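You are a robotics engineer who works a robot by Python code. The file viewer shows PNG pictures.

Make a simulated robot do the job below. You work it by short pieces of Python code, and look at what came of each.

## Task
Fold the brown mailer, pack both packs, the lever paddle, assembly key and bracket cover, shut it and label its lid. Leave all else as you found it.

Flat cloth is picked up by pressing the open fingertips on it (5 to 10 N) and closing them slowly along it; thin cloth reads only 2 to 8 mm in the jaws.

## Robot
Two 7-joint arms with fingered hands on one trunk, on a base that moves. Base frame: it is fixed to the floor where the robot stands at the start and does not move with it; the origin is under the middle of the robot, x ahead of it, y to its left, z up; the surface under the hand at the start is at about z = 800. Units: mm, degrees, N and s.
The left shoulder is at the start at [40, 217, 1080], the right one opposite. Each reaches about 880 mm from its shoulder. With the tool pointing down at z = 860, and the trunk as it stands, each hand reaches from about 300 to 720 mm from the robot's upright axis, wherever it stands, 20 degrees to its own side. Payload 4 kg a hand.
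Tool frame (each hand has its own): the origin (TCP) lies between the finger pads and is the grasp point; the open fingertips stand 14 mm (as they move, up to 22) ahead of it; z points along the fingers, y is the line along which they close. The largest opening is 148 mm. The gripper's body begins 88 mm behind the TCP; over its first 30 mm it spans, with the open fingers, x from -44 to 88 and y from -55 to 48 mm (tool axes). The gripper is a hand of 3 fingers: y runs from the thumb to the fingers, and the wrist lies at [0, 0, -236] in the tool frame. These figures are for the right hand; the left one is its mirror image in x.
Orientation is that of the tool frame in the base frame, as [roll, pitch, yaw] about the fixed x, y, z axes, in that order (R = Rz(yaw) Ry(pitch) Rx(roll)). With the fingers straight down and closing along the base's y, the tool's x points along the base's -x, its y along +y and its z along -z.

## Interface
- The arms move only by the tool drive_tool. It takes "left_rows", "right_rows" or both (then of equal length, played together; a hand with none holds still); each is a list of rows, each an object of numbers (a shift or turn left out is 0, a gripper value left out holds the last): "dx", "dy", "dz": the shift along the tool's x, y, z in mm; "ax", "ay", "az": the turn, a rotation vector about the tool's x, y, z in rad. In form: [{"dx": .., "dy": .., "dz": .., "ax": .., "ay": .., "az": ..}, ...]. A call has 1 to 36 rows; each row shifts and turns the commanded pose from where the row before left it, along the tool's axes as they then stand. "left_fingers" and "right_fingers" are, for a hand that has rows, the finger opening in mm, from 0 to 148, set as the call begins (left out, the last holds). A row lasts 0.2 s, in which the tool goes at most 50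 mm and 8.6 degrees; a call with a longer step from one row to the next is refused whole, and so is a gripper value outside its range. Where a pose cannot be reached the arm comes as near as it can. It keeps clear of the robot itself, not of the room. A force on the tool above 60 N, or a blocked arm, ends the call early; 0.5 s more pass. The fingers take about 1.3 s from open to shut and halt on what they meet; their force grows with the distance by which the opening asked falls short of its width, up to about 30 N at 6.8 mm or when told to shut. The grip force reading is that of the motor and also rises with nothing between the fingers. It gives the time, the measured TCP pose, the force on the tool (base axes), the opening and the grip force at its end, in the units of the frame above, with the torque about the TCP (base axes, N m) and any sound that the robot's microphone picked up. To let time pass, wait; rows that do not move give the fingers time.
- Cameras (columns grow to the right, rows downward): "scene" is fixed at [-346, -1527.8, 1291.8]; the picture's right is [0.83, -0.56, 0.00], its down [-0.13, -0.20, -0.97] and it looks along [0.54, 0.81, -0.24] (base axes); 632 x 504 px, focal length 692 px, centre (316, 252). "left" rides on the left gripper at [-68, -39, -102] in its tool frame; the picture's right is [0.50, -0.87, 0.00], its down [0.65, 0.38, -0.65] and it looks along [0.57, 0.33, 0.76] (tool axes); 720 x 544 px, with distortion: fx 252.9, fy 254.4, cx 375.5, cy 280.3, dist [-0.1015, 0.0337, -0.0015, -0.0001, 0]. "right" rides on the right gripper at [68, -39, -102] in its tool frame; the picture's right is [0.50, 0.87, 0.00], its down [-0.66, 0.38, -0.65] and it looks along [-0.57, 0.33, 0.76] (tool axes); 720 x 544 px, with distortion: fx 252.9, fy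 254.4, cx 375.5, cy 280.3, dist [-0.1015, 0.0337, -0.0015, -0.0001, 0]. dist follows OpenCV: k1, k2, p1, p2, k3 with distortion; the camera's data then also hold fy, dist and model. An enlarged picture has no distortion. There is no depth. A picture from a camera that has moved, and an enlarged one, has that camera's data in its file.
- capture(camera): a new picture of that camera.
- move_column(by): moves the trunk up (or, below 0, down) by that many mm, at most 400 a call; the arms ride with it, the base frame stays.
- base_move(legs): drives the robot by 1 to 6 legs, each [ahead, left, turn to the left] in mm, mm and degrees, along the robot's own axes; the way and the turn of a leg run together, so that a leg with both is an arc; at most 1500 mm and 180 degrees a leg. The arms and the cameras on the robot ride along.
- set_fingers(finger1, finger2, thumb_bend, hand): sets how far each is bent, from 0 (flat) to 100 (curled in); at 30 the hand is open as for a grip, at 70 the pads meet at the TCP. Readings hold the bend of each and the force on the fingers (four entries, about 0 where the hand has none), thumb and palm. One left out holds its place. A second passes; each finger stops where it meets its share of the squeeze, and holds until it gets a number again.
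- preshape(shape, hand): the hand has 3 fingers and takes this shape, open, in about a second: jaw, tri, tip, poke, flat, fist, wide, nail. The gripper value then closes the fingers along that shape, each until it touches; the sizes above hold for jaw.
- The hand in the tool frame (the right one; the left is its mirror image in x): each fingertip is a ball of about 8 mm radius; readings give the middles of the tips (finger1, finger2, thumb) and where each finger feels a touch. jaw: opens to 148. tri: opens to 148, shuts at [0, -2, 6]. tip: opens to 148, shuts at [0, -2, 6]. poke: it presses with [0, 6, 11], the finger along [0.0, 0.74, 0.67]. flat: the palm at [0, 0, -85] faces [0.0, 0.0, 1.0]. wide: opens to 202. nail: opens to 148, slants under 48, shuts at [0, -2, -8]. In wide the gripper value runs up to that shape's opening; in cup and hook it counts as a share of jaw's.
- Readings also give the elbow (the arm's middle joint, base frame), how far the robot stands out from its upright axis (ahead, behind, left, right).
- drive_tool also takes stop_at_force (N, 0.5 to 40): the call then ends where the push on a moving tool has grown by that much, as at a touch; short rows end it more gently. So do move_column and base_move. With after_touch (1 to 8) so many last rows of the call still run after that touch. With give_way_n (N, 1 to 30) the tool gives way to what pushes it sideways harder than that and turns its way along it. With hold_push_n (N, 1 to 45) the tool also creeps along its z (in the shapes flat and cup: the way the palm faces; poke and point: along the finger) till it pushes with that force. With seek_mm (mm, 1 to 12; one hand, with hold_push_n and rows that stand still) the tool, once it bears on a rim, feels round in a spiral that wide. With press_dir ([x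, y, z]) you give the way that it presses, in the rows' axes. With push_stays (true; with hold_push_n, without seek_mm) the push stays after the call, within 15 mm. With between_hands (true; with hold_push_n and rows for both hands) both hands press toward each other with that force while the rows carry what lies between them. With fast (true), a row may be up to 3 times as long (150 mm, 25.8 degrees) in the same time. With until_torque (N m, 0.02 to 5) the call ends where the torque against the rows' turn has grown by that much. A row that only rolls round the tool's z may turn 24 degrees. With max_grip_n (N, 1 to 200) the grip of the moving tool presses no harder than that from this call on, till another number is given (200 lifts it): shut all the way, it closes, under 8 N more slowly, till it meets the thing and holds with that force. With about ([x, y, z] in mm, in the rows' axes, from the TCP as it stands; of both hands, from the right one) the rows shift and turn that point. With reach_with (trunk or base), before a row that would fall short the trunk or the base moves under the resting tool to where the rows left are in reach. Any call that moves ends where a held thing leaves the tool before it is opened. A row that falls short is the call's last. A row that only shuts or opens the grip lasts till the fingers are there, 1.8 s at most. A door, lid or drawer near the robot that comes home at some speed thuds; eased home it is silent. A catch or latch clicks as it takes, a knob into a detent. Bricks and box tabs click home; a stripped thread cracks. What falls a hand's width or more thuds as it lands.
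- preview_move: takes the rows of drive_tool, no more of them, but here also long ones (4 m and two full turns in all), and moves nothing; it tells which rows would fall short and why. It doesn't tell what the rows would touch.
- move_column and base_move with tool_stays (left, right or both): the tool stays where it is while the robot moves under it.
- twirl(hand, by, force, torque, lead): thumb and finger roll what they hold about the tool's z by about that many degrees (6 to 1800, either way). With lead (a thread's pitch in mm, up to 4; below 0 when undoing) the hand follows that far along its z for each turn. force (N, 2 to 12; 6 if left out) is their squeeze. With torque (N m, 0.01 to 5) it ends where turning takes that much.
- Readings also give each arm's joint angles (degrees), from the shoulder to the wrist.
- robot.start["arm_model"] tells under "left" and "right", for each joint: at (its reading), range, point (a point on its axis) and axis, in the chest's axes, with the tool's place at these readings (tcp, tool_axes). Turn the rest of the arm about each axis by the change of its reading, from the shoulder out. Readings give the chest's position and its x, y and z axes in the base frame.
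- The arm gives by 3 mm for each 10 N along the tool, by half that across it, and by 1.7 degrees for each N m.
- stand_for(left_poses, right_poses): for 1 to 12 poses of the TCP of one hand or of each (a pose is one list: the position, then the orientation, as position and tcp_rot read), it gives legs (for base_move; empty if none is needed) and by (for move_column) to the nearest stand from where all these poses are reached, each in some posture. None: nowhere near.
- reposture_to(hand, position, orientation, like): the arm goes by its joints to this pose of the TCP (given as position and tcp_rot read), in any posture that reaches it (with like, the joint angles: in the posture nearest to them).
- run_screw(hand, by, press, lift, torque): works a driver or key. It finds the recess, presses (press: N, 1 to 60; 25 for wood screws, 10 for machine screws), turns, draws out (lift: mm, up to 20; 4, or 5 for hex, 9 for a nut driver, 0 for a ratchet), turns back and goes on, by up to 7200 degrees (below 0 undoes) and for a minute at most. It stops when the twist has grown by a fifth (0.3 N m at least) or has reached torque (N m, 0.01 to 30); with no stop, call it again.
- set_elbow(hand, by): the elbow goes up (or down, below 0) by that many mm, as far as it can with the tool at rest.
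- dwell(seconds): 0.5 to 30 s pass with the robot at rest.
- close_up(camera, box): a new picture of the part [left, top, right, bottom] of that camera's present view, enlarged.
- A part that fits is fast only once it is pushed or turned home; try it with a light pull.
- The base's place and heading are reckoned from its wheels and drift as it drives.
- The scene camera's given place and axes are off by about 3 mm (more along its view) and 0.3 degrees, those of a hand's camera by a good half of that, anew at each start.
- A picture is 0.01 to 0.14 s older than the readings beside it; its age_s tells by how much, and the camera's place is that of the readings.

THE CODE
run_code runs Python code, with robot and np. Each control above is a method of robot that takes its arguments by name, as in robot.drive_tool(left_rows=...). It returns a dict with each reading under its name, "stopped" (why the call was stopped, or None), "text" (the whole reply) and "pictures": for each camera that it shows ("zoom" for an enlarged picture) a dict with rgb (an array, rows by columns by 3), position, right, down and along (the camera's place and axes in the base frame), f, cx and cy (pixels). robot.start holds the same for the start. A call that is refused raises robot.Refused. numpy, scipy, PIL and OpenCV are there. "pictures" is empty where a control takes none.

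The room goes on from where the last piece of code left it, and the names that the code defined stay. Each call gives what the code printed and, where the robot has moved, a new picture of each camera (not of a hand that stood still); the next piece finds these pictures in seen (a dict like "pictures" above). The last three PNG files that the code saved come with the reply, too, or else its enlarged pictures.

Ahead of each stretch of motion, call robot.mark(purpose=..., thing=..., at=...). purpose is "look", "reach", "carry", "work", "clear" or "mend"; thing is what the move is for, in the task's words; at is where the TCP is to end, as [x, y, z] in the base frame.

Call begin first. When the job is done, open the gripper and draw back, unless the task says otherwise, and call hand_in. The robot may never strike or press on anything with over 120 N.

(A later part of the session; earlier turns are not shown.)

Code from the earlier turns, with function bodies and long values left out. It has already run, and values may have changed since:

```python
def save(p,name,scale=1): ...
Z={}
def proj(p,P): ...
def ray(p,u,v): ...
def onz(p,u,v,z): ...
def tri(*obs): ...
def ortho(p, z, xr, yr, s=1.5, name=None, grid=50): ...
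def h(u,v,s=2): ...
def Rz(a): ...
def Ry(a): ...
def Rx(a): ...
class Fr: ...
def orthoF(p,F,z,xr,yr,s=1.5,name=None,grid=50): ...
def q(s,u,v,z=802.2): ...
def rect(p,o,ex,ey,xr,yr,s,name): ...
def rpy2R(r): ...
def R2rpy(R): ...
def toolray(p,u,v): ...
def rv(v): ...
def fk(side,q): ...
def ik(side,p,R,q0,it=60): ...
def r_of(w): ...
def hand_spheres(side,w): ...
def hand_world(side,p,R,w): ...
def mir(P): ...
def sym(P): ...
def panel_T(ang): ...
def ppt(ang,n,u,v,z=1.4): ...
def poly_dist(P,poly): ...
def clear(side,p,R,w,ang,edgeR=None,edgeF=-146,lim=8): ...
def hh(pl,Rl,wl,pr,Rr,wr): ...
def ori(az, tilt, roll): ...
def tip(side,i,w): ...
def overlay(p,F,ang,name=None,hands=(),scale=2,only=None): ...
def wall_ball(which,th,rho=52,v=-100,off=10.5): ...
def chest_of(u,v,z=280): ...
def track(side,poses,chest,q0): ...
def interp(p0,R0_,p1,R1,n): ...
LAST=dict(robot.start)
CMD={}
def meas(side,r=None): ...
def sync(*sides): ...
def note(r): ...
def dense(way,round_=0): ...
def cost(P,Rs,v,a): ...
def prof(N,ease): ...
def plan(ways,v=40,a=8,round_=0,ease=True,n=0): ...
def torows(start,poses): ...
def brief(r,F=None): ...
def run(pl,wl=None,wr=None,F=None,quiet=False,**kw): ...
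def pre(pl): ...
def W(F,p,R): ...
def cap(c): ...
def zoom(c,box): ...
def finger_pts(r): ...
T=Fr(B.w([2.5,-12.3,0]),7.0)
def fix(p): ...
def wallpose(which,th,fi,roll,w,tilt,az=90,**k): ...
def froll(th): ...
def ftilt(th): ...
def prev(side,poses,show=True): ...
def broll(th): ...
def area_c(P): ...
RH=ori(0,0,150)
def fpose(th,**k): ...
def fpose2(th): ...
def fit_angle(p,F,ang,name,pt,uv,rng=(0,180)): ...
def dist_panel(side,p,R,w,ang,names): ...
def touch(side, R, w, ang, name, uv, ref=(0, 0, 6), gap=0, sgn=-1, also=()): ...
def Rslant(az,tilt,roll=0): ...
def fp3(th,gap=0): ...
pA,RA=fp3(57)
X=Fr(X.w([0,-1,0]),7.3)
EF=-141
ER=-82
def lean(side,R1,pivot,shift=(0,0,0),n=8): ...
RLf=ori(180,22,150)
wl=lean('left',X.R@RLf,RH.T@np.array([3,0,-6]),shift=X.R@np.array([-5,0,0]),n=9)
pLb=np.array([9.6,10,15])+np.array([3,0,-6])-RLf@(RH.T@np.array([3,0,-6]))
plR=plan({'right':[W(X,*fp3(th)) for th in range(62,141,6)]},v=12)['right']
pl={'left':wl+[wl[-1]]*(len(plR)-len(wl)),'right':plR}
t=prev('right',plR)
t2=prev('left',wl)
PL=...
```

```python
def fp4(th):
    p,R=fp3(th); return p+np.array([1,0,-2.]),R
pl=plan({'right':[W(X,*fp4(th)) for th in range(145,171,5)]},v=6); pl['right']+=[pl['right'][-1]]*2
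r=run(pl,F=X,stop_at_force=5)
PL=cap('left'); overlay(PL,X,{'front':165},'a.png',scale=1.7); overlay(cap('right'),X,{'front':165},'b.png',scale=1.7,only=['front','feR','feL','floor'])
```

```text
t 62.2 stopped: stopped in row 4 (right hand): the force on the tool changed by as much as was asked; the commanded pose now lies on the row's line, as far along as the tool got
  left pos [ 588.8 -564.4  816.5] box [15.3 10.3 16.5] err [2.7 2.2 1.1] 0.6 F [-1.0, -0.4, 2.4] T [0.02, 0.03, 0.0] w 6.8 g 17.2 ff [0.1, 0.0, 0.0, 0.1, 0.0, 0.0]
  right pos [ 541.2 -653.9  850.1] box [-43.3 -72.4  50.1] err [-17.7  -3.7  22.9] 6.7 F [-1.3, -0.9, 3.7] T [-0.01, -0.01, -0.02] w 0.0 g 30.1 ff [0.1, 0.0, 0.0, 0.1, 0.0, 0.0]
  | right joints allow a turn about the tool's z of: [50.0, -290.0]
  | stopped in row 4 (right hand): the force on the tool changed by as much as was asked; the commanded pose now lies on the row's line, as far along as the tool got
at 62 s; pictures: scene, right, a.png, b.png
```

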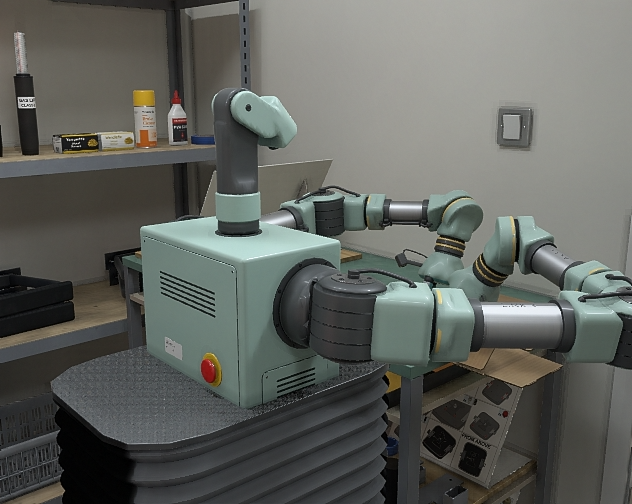

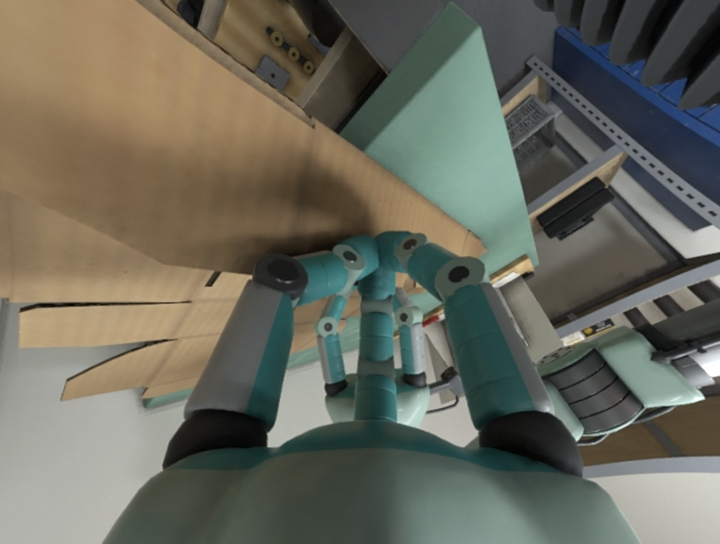

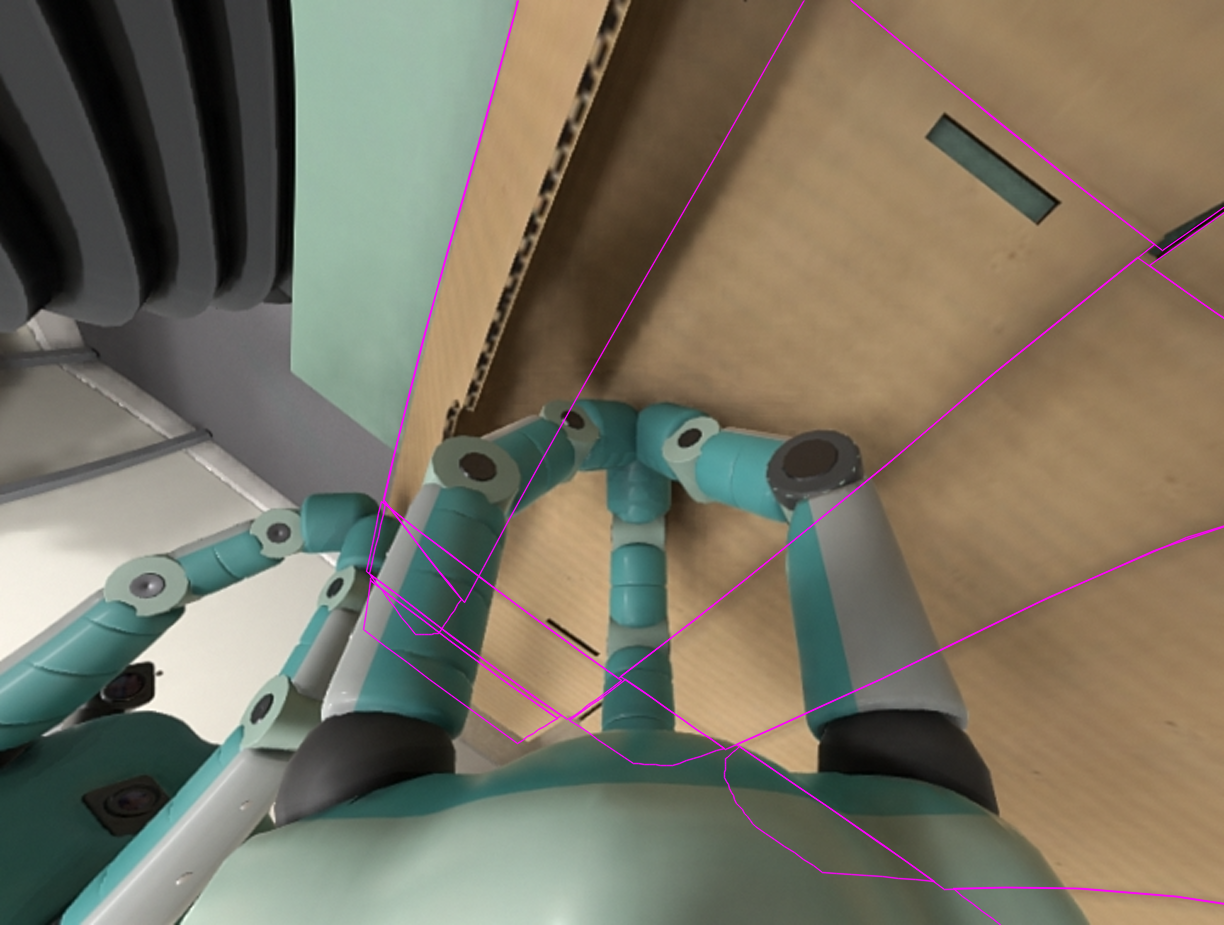

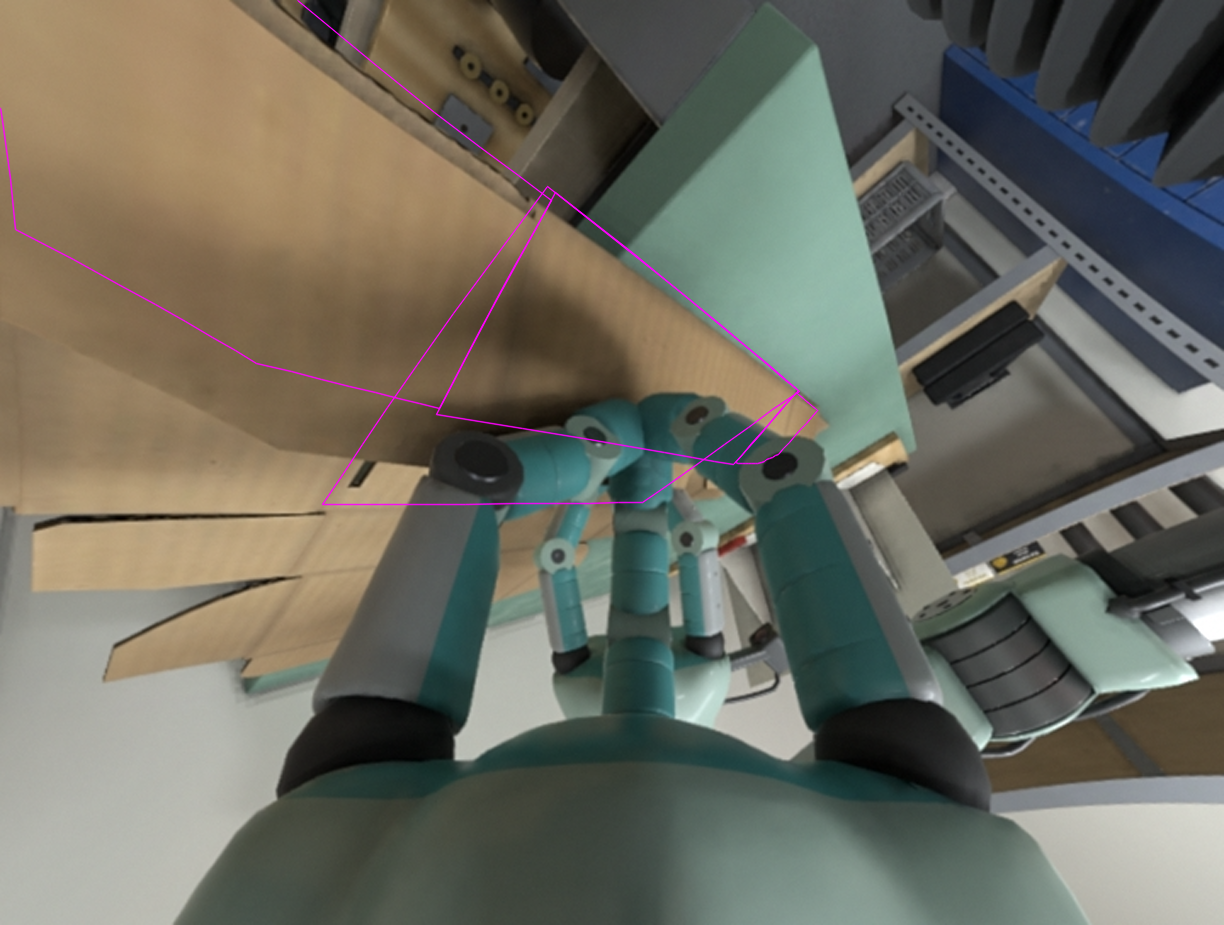

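```python
sync()
RE=Rslant(90,45,10)
way=[W(X,[-75,-80,62],Rslant(90,42,13)),W(X,[-112,-110,55],RE),W(X,[-120,-152,48],RE)]
plR=plan({'right':way},v=16,round_=15)['right']
pL,RL=CMD['left']; wl=[(pL+[0,0,-1.3*(k+1)],RL) for k in range(3)]
pl={'left':wl+[wl[-1]]*(len(plR)-3),'right':plR}
t=prev('right',plR)
if 'every row' in t:
    robot.mark(purpose='reach',thing='brown mailer',at=list(plR[-1][0]))
    r=run(pl,wr=8,F=X)
    PL=cap('left'); PR=cap('right'); overlay(PL,X,{'front':80},'a.png',scale=1.7); overlay(PR,X,{'front':80},'b.png',scale=1.7,only=['front','feR','feL','floor'])
    Z['e1']=zoom('left',[0,0,720,460]); orthoF(Z['e1'],X,2.8,(-100,200),(-280,140),2.5,'c.png')
```

```text
10 every row is in reach
t 64.8 stopped: None
  left pos [ 588.9 -564.1  816.2] box [15.5 10.6 16.2] err [0.1 0.3 3.6] 0.2 F [0.5, 0.8, 11.2] T [0.04, -0.04, -0.03] w 6.7 g 14.9 ff [0.1, 0.1, 0.0, 0.2, 23.7, 0.0]
  right pos [ 475.4 -741.2  846.4] box [-119.6 -150.6   46.4] err [ 0.2  1.4 -1.6] 0.4 F [-0.2, 0.3, 0.1] T [-0.01, 0.01, 0.01] w 7.5 g 0.1 ff [0.0, 0.1, 0.1, 0.0, 0.0, 0.0]
  | left_touch: [-, -, [2.2, -2.8, 5.9]]
  | left joints allow a turn about the tool's z of: [240.0, -120.0]
  | right joints allow a turn about the tool's z of: [50.0, -290.0]
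at 65 s; pictures: scene, right, a.png, b.png, c.png
```

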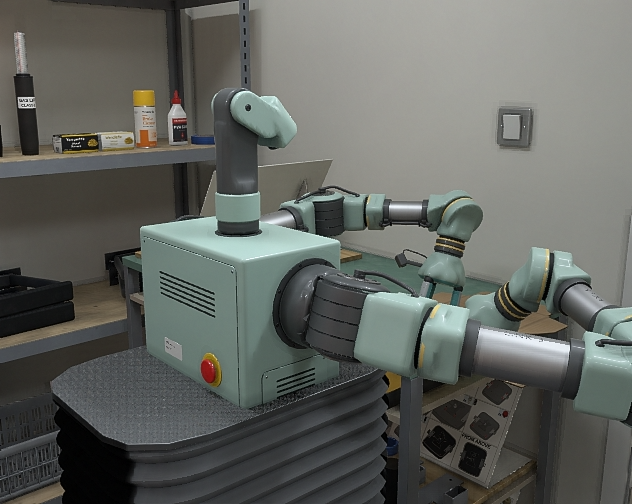

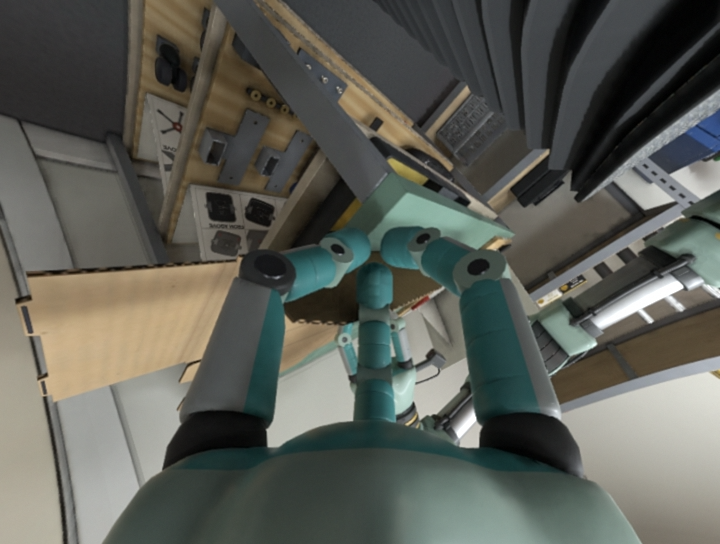

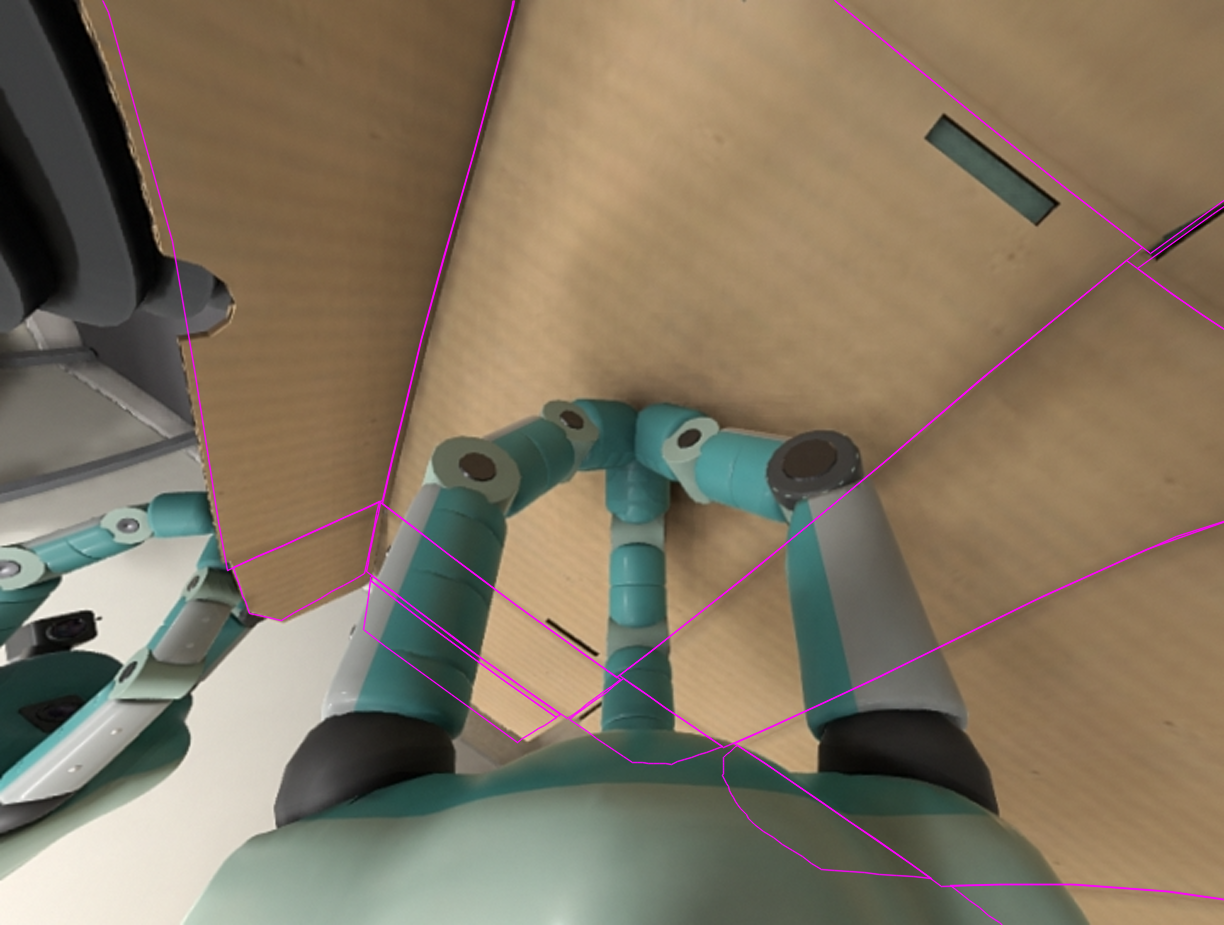

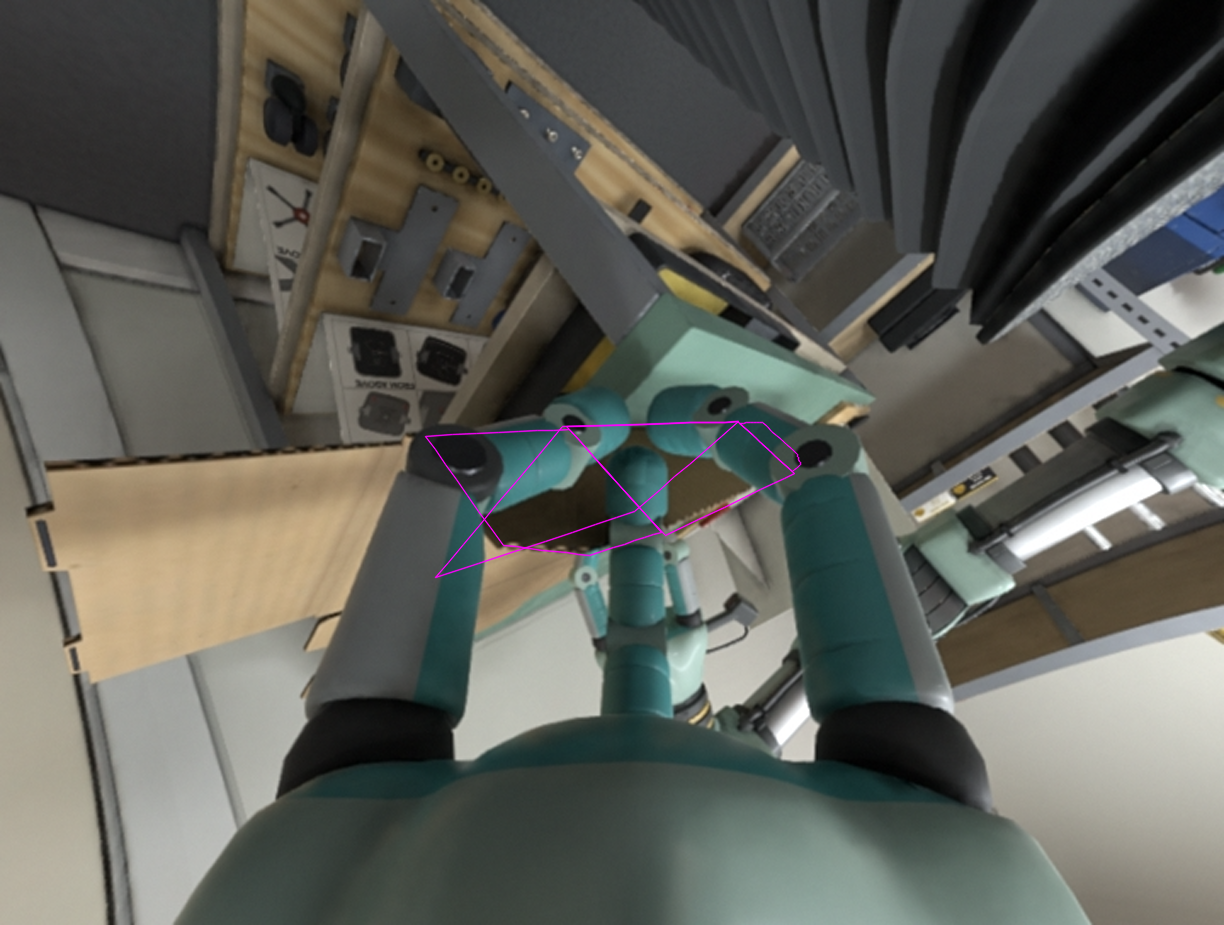

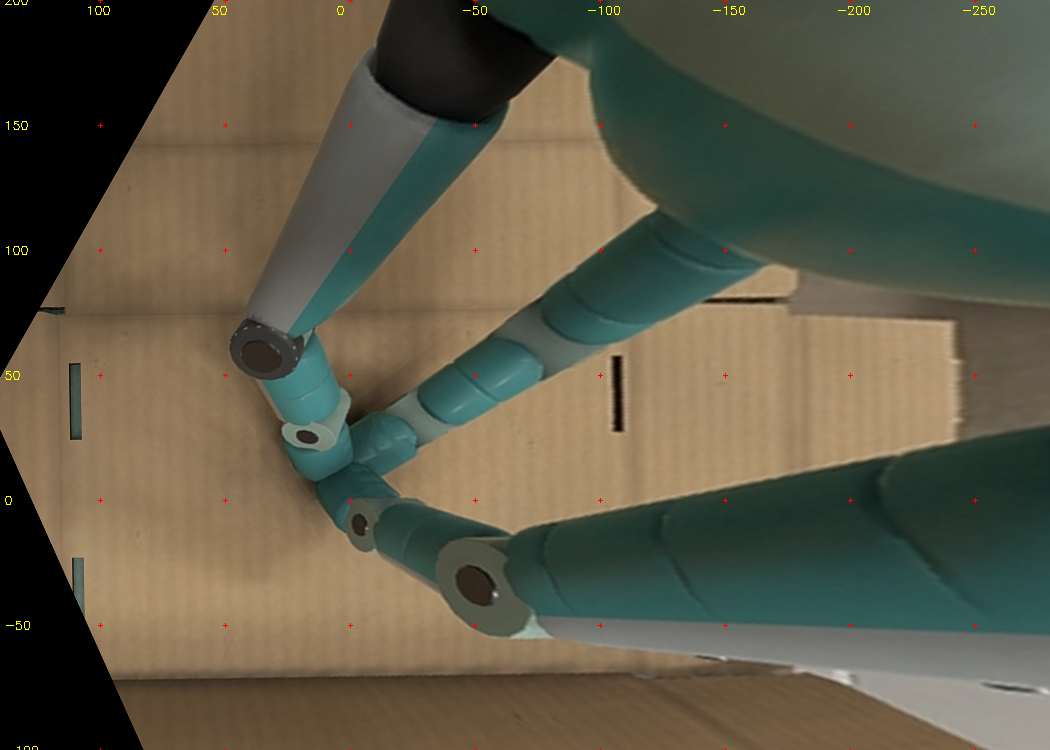

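```python
X=Fr(X.w([2,1,0]),8.1); print(T.l(X.o)); EF=-143; ER=-82
def earpose(side,name,eps,R,thw,w=8,rho=48,hgt=42,extra={},gap=0):
    wall='front' if name[0]=='f' else 'back'; su=-1 if wall=='front' else 1; sv=1 if name[-1]=='L' else -1
    ang={wall:thw,name:eps,**extra}
    return touch(side,R,w,ang,name,(su*(74+hgt),sv*(112.5+rho)),gap=gap),R,ang
def feR(eps):
    R=Rslant(90,np.interp(eps,[0,60,140],[42,32,22]),15)
    return earpose('right','feR',eps,R,np.interp(eps,[0,30,70,100,140],[80,88,85,77,68]))
pLb=X.l(meas('left')[0]); RLb=X.R.T@meas('left')[1]
for eps in (0,20,45,70,90,115,140):
    p,R,ang=feR(eps); print(eps,p,clear('right',p,R,8,ang,edgeR=ER,edgeF=EF),hh(pLb,RLb,0,p,R,8))
plR=plan({'right':[W(X,*feR(e)[:2]) for e in range(10,141,10)]},v=13,round_=8)['right']; t=prev('right',plR)
```

```text
[   4.2 -200.4    0. ]
0 [-102.  -164.5   43.6] {'feR': (-0.1, 'f2d')} (164.6, 'body', 'f2p')
20 [ -79.8 -168.2   47.8] {'feR': (-0.0, 'f2d')} (152.8, 'body', 'f2p')
45 [ -56.9 -164.3   49.3] {'feR': (-0.0, 'f2d')} (135.8, 'body', 'f2p')
70 [ -39.2 -149.8   51.8] {'feR': (-0.3, 'f2d')} (112.7, 'body', 'f2p')
90 [ -34.3 -131.8   56.6] {'feR': (-0.4, 'f2d')} (91.9, 'body', 'f2p')
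115 [ -37.6 -109.3   61.3] {'feR': (-0.5, 'f1d')} (70.2, 'body', 'f2p')
140 [-47.6 -90.2  62.9] {'feR': (-0.1, 'f1d')} (58.5, 'body', 'f2p')
14 every row is in reach
at 65 s; pictures: scene
```

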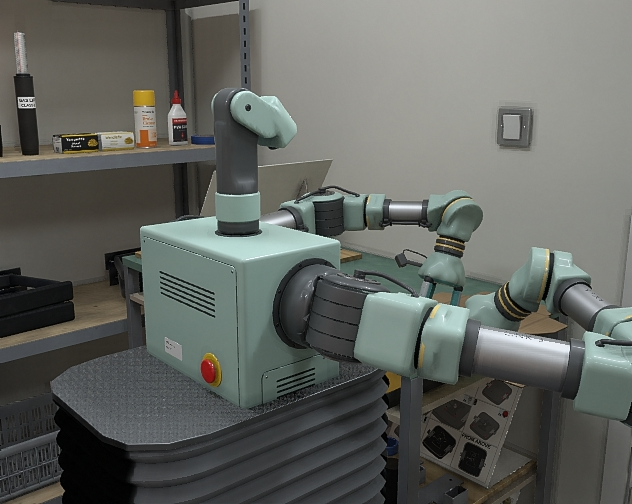

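```python
def feR(eps):
    R=Rslant(90,np.interp(eps,[0,60,140],[42,32,22]),15)
    return earpose('right','feR',eps,R,np.interp(eps,[0,30,70,100,140],[80,88,85,77,68]),hgt=37)
plR=plan({'right':[W(X,*feR(e)[:2]) for e in list(range(10,141,10))+[144]]},v=12,round_=8)['right']; plR+=[plR[-1]]*2
robot.mark(purpose='work',thing='brown mailer',at=list(plR[-1][0]))
r=run({'right':plR},F=X)
PL=cap('left'); PR=cap('right'); A={'front':70,'feR':136}; overlay(PL,X,A,'a.png',scale=1.7,only=['front','feR','floor']); overlay(PR,X,A,'b.png',scale=1.7,only=['front','feR','feL','floor'])
```

```text
t 69.0 stopped: None
  left pos [ 589.8 -563.9  816.6] box [14.5  9.5 16.6] err [1.  0.5 4. ] 0.3 F [0.7, 2.8, 12.1] T [0.05, -0.04, 0.01] w 6.9 g 15.6 ff [0.1, 0.0, 0.1, 0.0, 24.3, 0.1]
  right pos [ 540.3 -666.5  855.9] box [-49.  -85.1  55.9] err [-1.8  1.8 -1.7] 0.1 F [-1.8, 0.9, 0.9] T [0.01, -0.03, 0.01] w 7.5 g 0.1 ff [0.0, 1.5, 0.1, 0.0, 0.0, 0.0]
  | left_touch: [-, -, [2.1, -3.7, 7.0]]
  | right_touch: [-, [-27.1, 9.1, -0.1], -]
  | right joints allow a turn about the tool's z of: [50.0, -290.0]
at 69 s; pictures: scene, right, a.png, b.png
```

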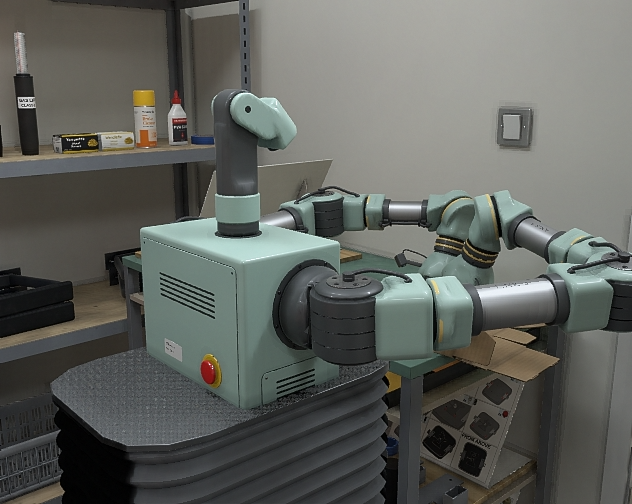

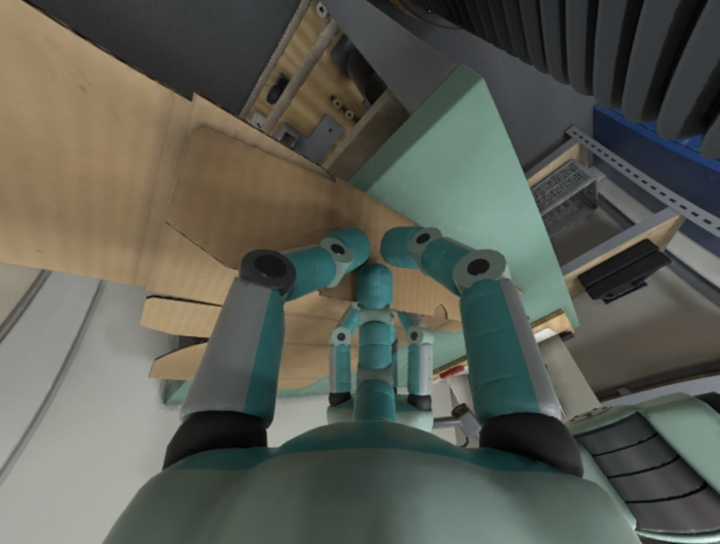

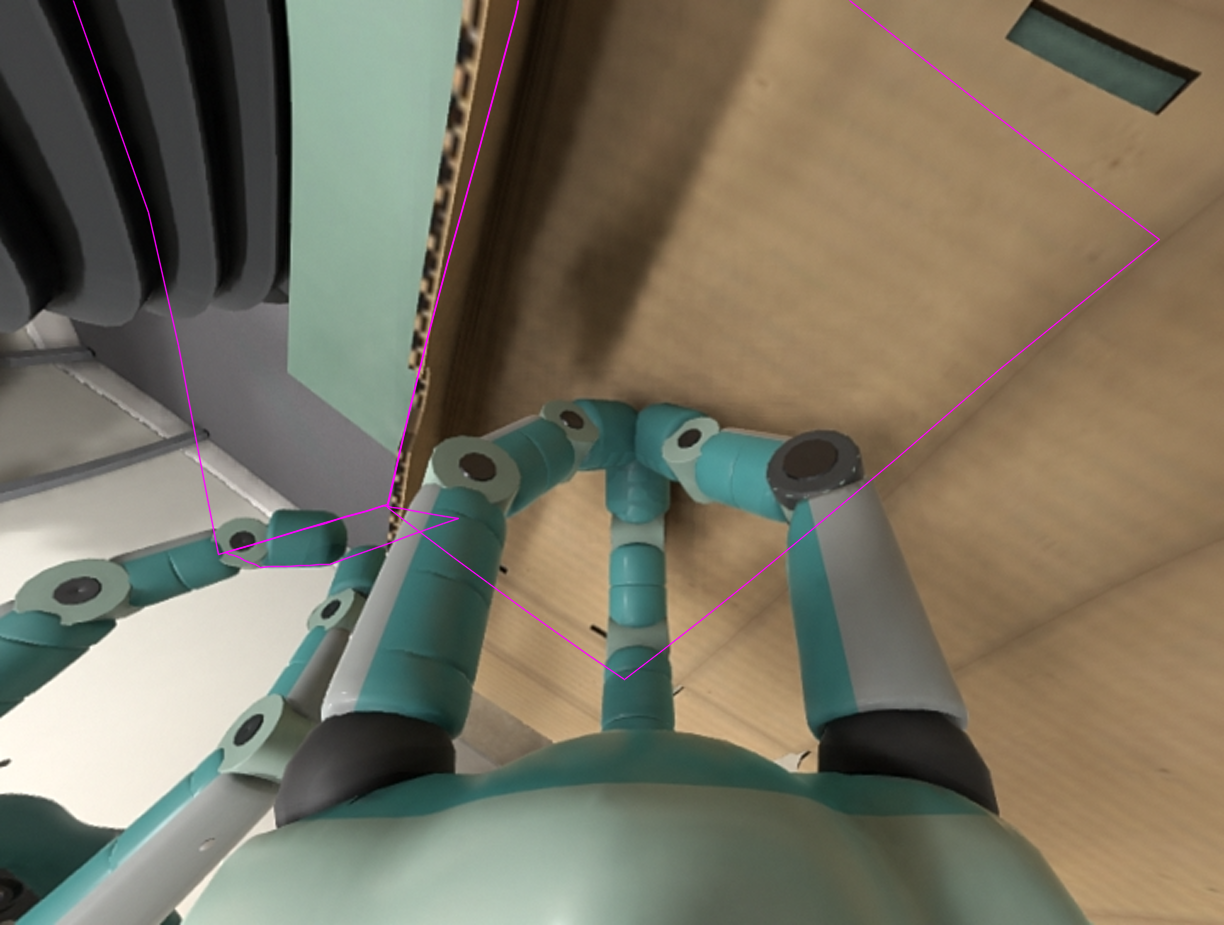

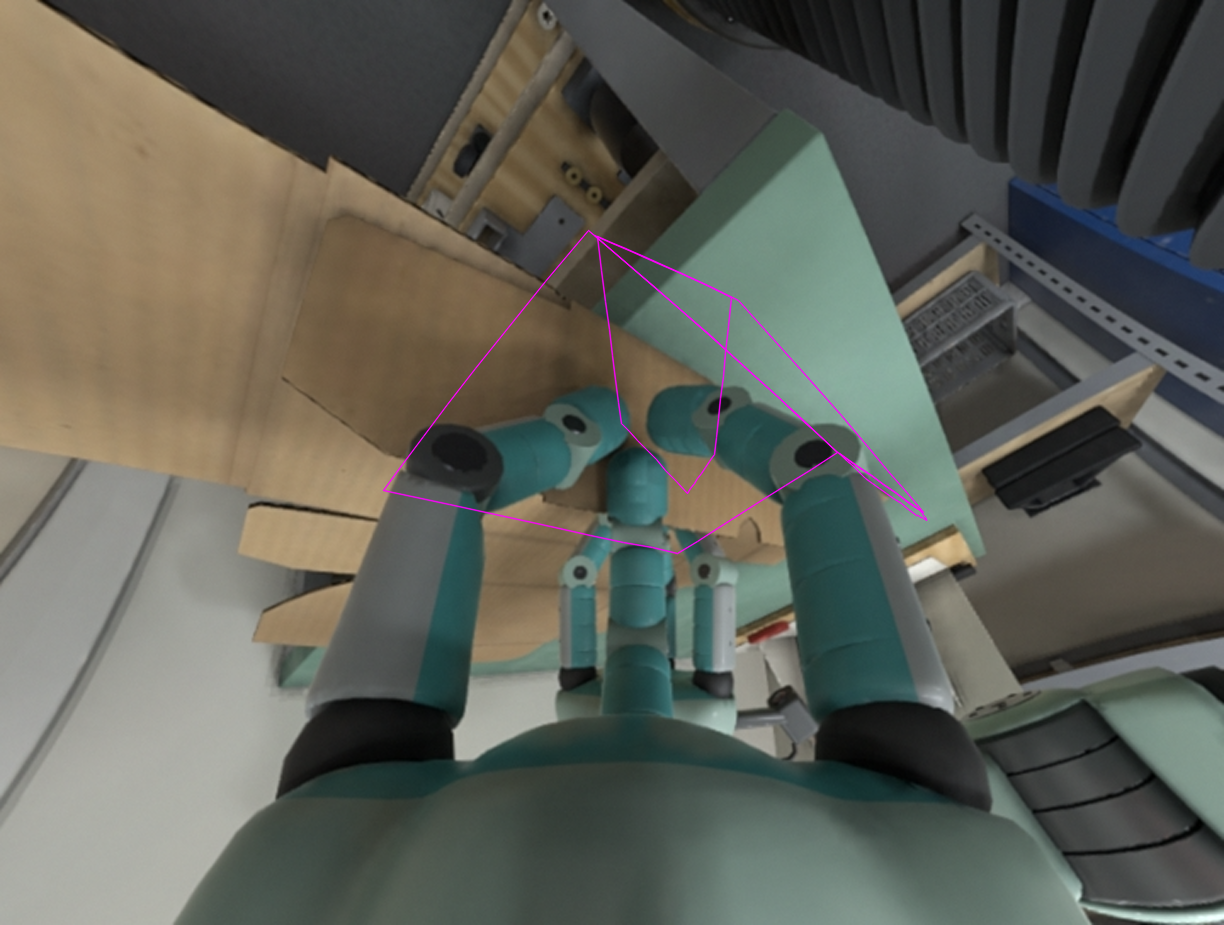

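```python
Z['f1']=zoom('left',[100,0,720,460]); orthoF(Z['f1'],X,2.8,(-100,250),(-280,160),2.5,'a.png')
Z['f2']=zoom('right',[0,0,520,420]); orthoF(Z['f2'],X,2.8,(-120,300),(-300,120),2.5,'b.png')
Z['f3']=fix(zoom('scene',[400,290,580,410])); save(Z['f3'],'c.png',2)
```

```text
at 69 s; pictures: a.png, b.png, c.png
```

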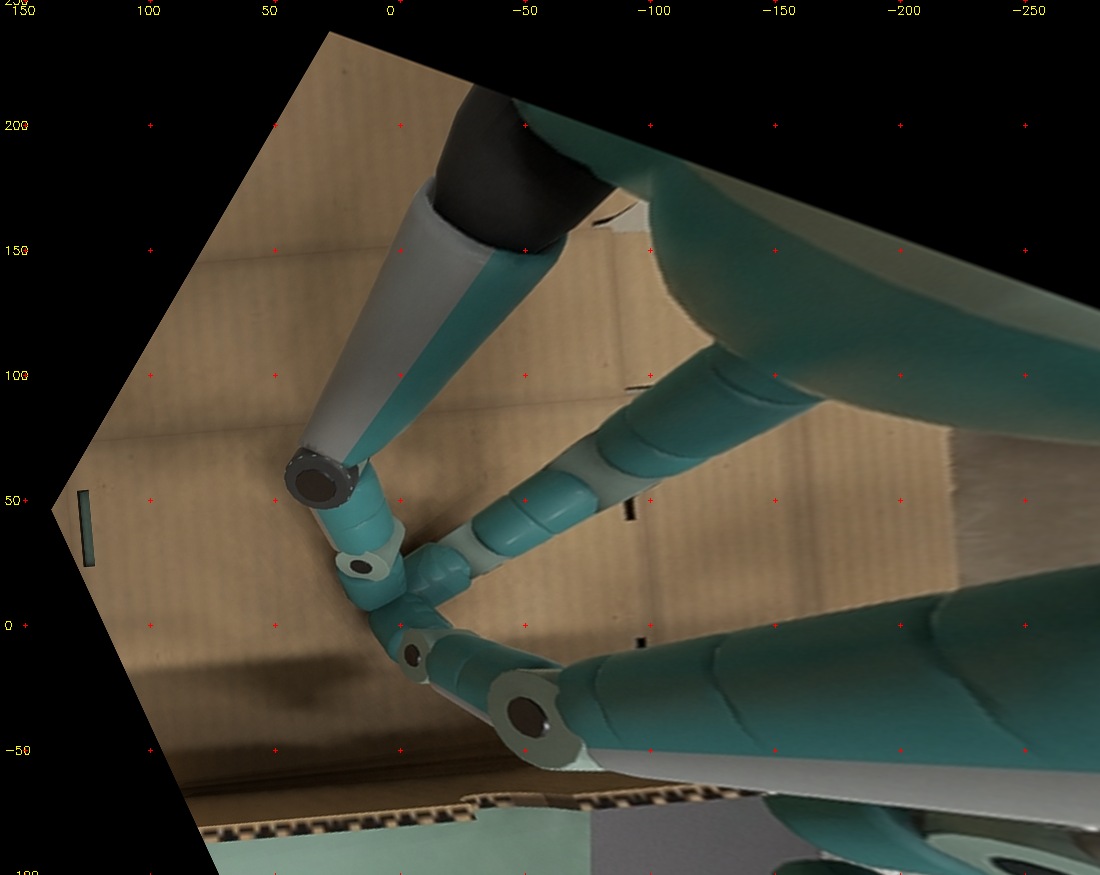

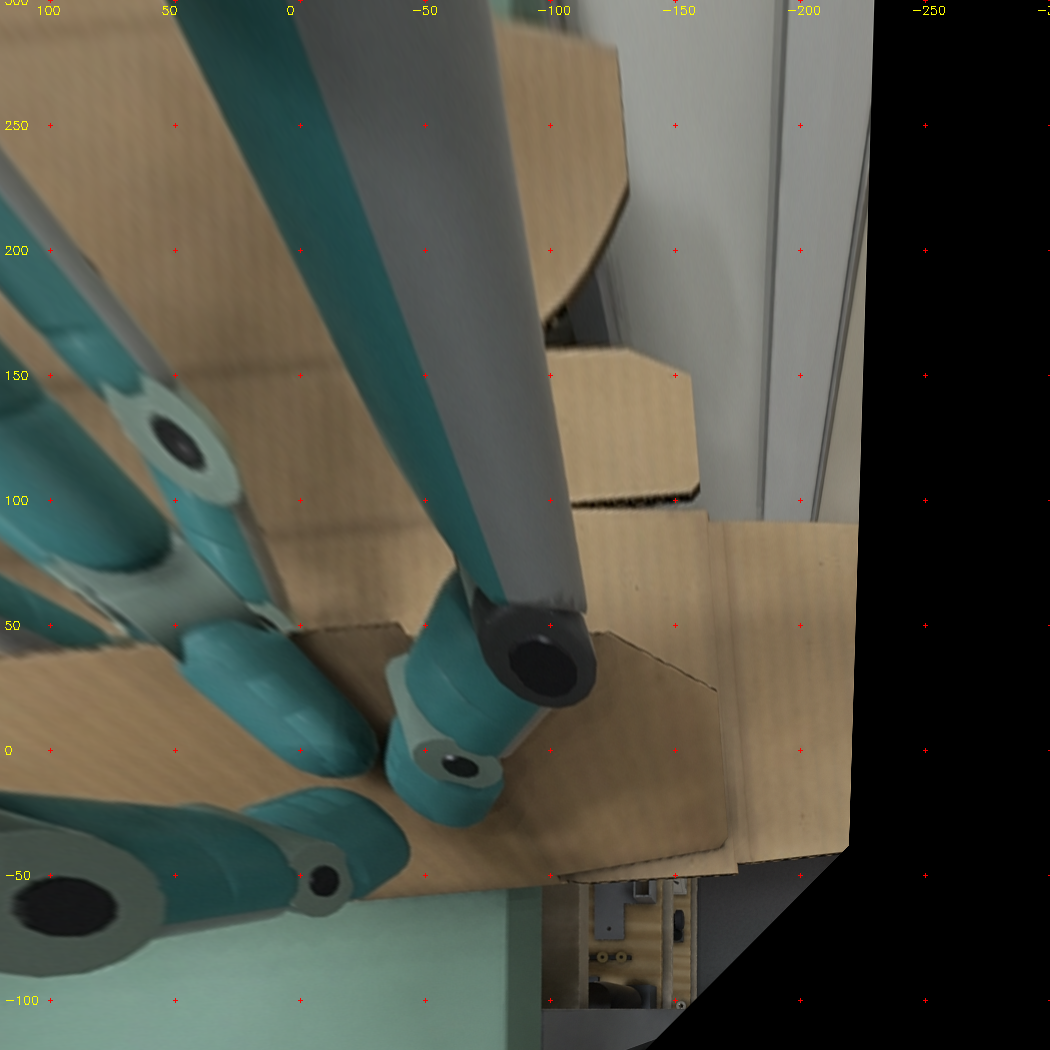

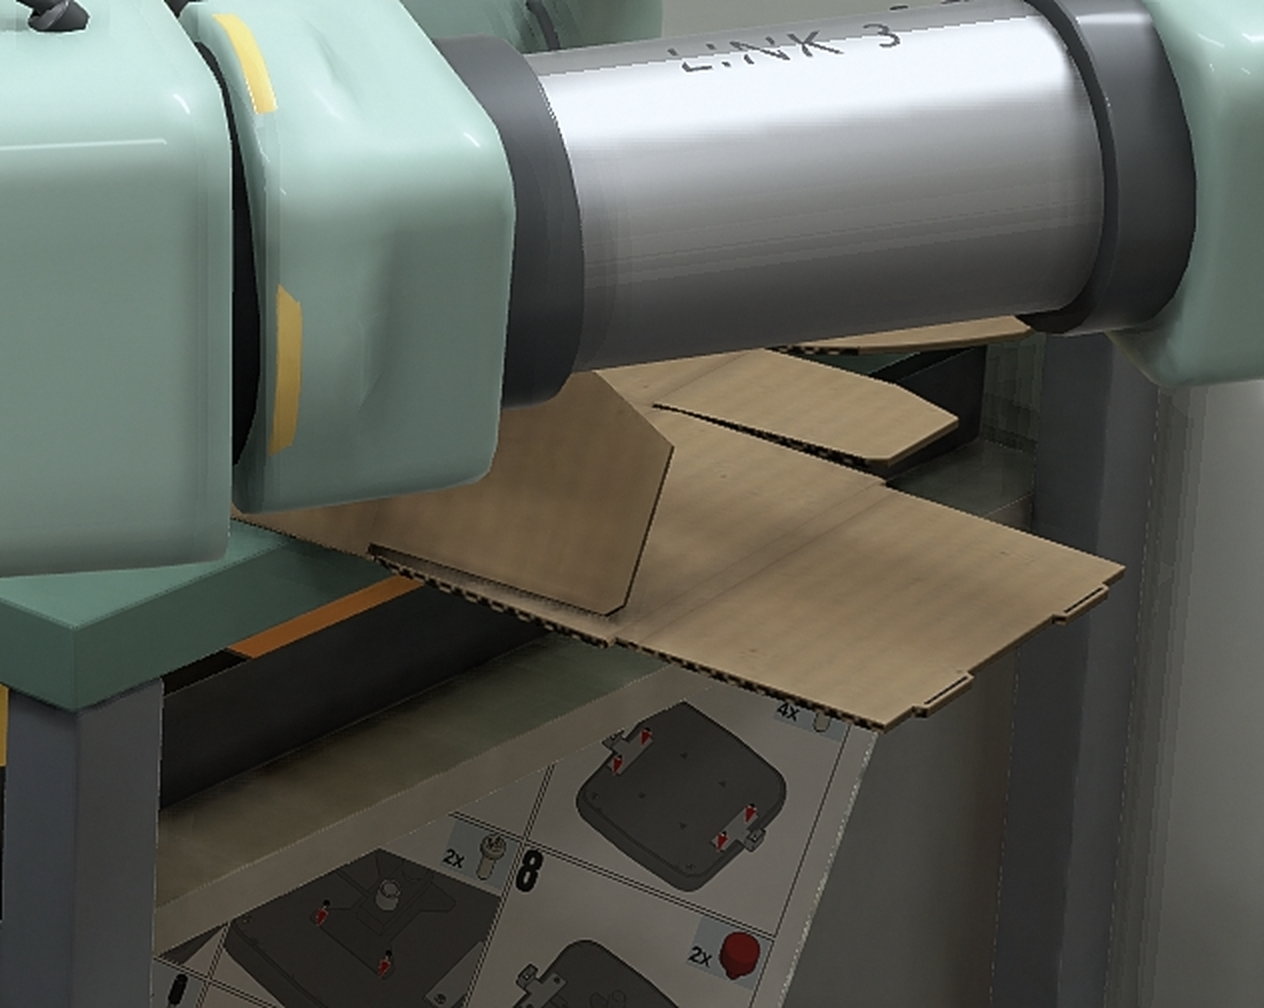

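```python
X=Fr(X.w([9.4,14,0]),13.2); print(T.l(X.o))
def tclear(side,p,R,w):
    c=clear(side,T.l(p),T.R.T@R,w,{},edgeR=-281,edgeF=-139,lim=10); return c.get('table')
pLm,RLm=meas('left'); piv=np.array([0,0,4.5]); cL=X.l(pLm+RLm@piv); print('tip centre',cL)
for roll in (90,120):
  for tl in (25,30,35):
    R=ori(0,tl,roll); c=cL+[-8,0,0]; p=c-R@piv
    print(roll,tl,clear('left',p,R,0,{'front':80},lim=12),[dist_panel('left',p,R,0,{'back':136,'lid':l},['back','lid','tuck','dustL'])[::2] for l in (-10,-20)])
def feR(eps):
    R=Rslant(np.interp(eps,[0,140],[85,100]),np.interp(eps,[0,60,140],[48,40,28]),15)
    return earpose('right','feR',eps,R,np.interp(eps,[0,30,70,100,140],[80,84,82,77,70]),hgt=np.interp(eps,[0,60,140],[22,24,30]),rho=np.interp(eps,[0,60,140],[58,56,52]))
R=ori(0,30,90); pLb=cL+[-8,0,0]-R@piv
for eps in (0,20,45,70,90,115,140):
    p,Rr_,ang=feR(eps); print(eps,p,clear('right',p,Rr_,8,ang,edgeR=-95,edgeF=EF),hh(pLb,R,0,p,Rr_,8))
```

```text
[  13.3 -186.2    0. ]
tip centre [ 3.  -4.8 12.4]
90 25 {'floor': (-1.4, 'f2d'), 'front': (11.0, 'body'), 'table': (1.4, 'f2d')} [(np.float64(-37.96661804643158), 'wrist'), (np.float64(-21.28638631920529), 'cam')]
90 30 {'floor': (-1.7, 'f1d'), 'front': (3.7, 'body'), 'table': (1.1, 'f1d')} [(np.float64(-26.700745165285028), 'wrist'), (np.float64(-11.43456745926416), 'cam')]
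90 35 {'floor': (-1.9, 'f1d'), 'front': (-1.2, 'body'), 'table': (0.9, 'f1d')} [(np.float64(-18.797878397667507), 'cam'), (np.float64(-1.1050333596079298), 'cam')]
120 25 {'floor': (-2.7, 'f1d'), 'front': (4.7, 'f1p'), 'table': (0.1, 'f1d')} [(np.float64(-37.96661804643158), 'wrist'), (np.float64(-14.885946049739644), 'wrist')]
120 30 {'floor': (-3.2, 'f1d'), 'front': (-2.7, 'f1p'), 'table': (-0.4, 'f1d')} [(np.float64(-26.700745165285028), 'wrist'), (np.float64(0.8532521048535493), 'body')]
120 35 {'floor': (-3.6, 'f1d'), 'front': (-9.8, 'f1p'), 'table': (-0.8, 'f1d')} [(np.float64(-9.133348599996005), 'wrist'), (np.float64(9.7164132488222), 'thp')]
0 [-109.2 -174.9   21.6] {'feR': (-0.0, 'f2m')} (123.9, 'f2p', 'f2d')
20 [ -77.7 -178.    28. ] {'feR': (-0.1, 'f2m'), 'outR': (4.8, 'thd'), 'spR': (5.3, 'thd'), 'inR': (7.1, 'thd')} (118.4, 'f2p', 'f2d')
45 [ -51.1 -170.6   32.2] {'feR': (-0.3, 'f2d')} (108.6, 'f2p', 'f2d')
70 [ -32.1 -153.1   37. ] {'feR': (-0.0, 'f2d')} (92.0, 'f2p', 'f2d')
90 [ -25.4 -132.5   42.7] {'feR': (-0.5, 'f2d')} (72.6, 'f2p', 'f2d')
115 [ -28.6 -106.7   48.3] {'feR': (-0.1, 'f1d')} (46.8, 'f2p', 'f2d')
140 [-39.4 -87.   51. ] {'feR': (-0.0, 'f1d')} (24.5, 'f2p', 'f2d')
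at 69 s; pictures: none, as the robot has not moved
```

```python
RLb=ori(0,31,105)
wl=lean('left',X.R@RLb,piv,shift=X.R@np.array([-8,0,-4.0]),n=14)
p0,R0e,_=feR(0); p0=p0+[-12,0,3]
plR=plan({'right':[W(X,[-100,-115,52],Rslant(87,35,15)),W(X,[-122,-150,38],R0e),W(X,p0,R0e)]},v=16,round_=15)['right']
plR+=[plR[-1]]*(len(wl)-len(plR)); wl+=[wl[-1]]*(len(plR)-len(wl))
t=prev('right',plR); t2=prev('left',wl)
print(min(hh(a[0],a[1],0,b[0],b[1],8) for a,b in zip(wl,plR)),[tclear('right',p,R,8) for p,R in plR])
if 'every row' in t and 'every row' in t2:
    robot.mark(purpose='mend',thing='brown mailer',at=list(plR[-1][0]))
    r=run({'left':wl,'right':plR},F=X)
    PL=cap('left'); PR=cap('right'); A={'front':80,'outR':-5}; overlay(PL,X,A,'a.png',scale=1.7); overlay(PR,X,A,'b.png',scale=1.7,only=['front','feR','feL','floor','outR','inR'])
```

```text
14 every row is in reach
14 every row is in reach
(55.8, 'body', 'f2p') [None, None, None, None, None, None, None, None, None, None, None, None, None, None]
t 71.2 stopped: stopped in row 9 (left hand): the held thing left the tool; the commanded pose is now the measured one
  left pos [ 584.8 -566.7  815.8] box [-0.8 -6.5 15.8] err [7.7 0.3 7.5] 32.5 F [0.7, -0.3, 1.5] T [-0.01, -0.02, 0.0] w 6.1 g 14.5 ff [0.1, 0.1, 0.0, 0.0, 0.1, 0.0]
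  right pos [ 502.3 -742.6  828.2] box [-121.3 -158.9   28.2] err [-3.7 15.6  3.6] 0.4 F [-1.1, -0.3, -0.7] T [0.01, -0.01, 0.02] w 7.3 g 0.1 ff [0.0, 0.0, 0.0, 0.0, 0.1, 0.0]
  | left joints allow a turn about the tool's z of: [260.0, -110.0]
  | right joints allow a turn about the tool's z of: [60.0, -270.0]
  | stopped in row 9 (left hand): the held thing left the tool; the commanded pose is now the measured one
at 71 s; pictures: scene, right, left, a.png, b.png
```

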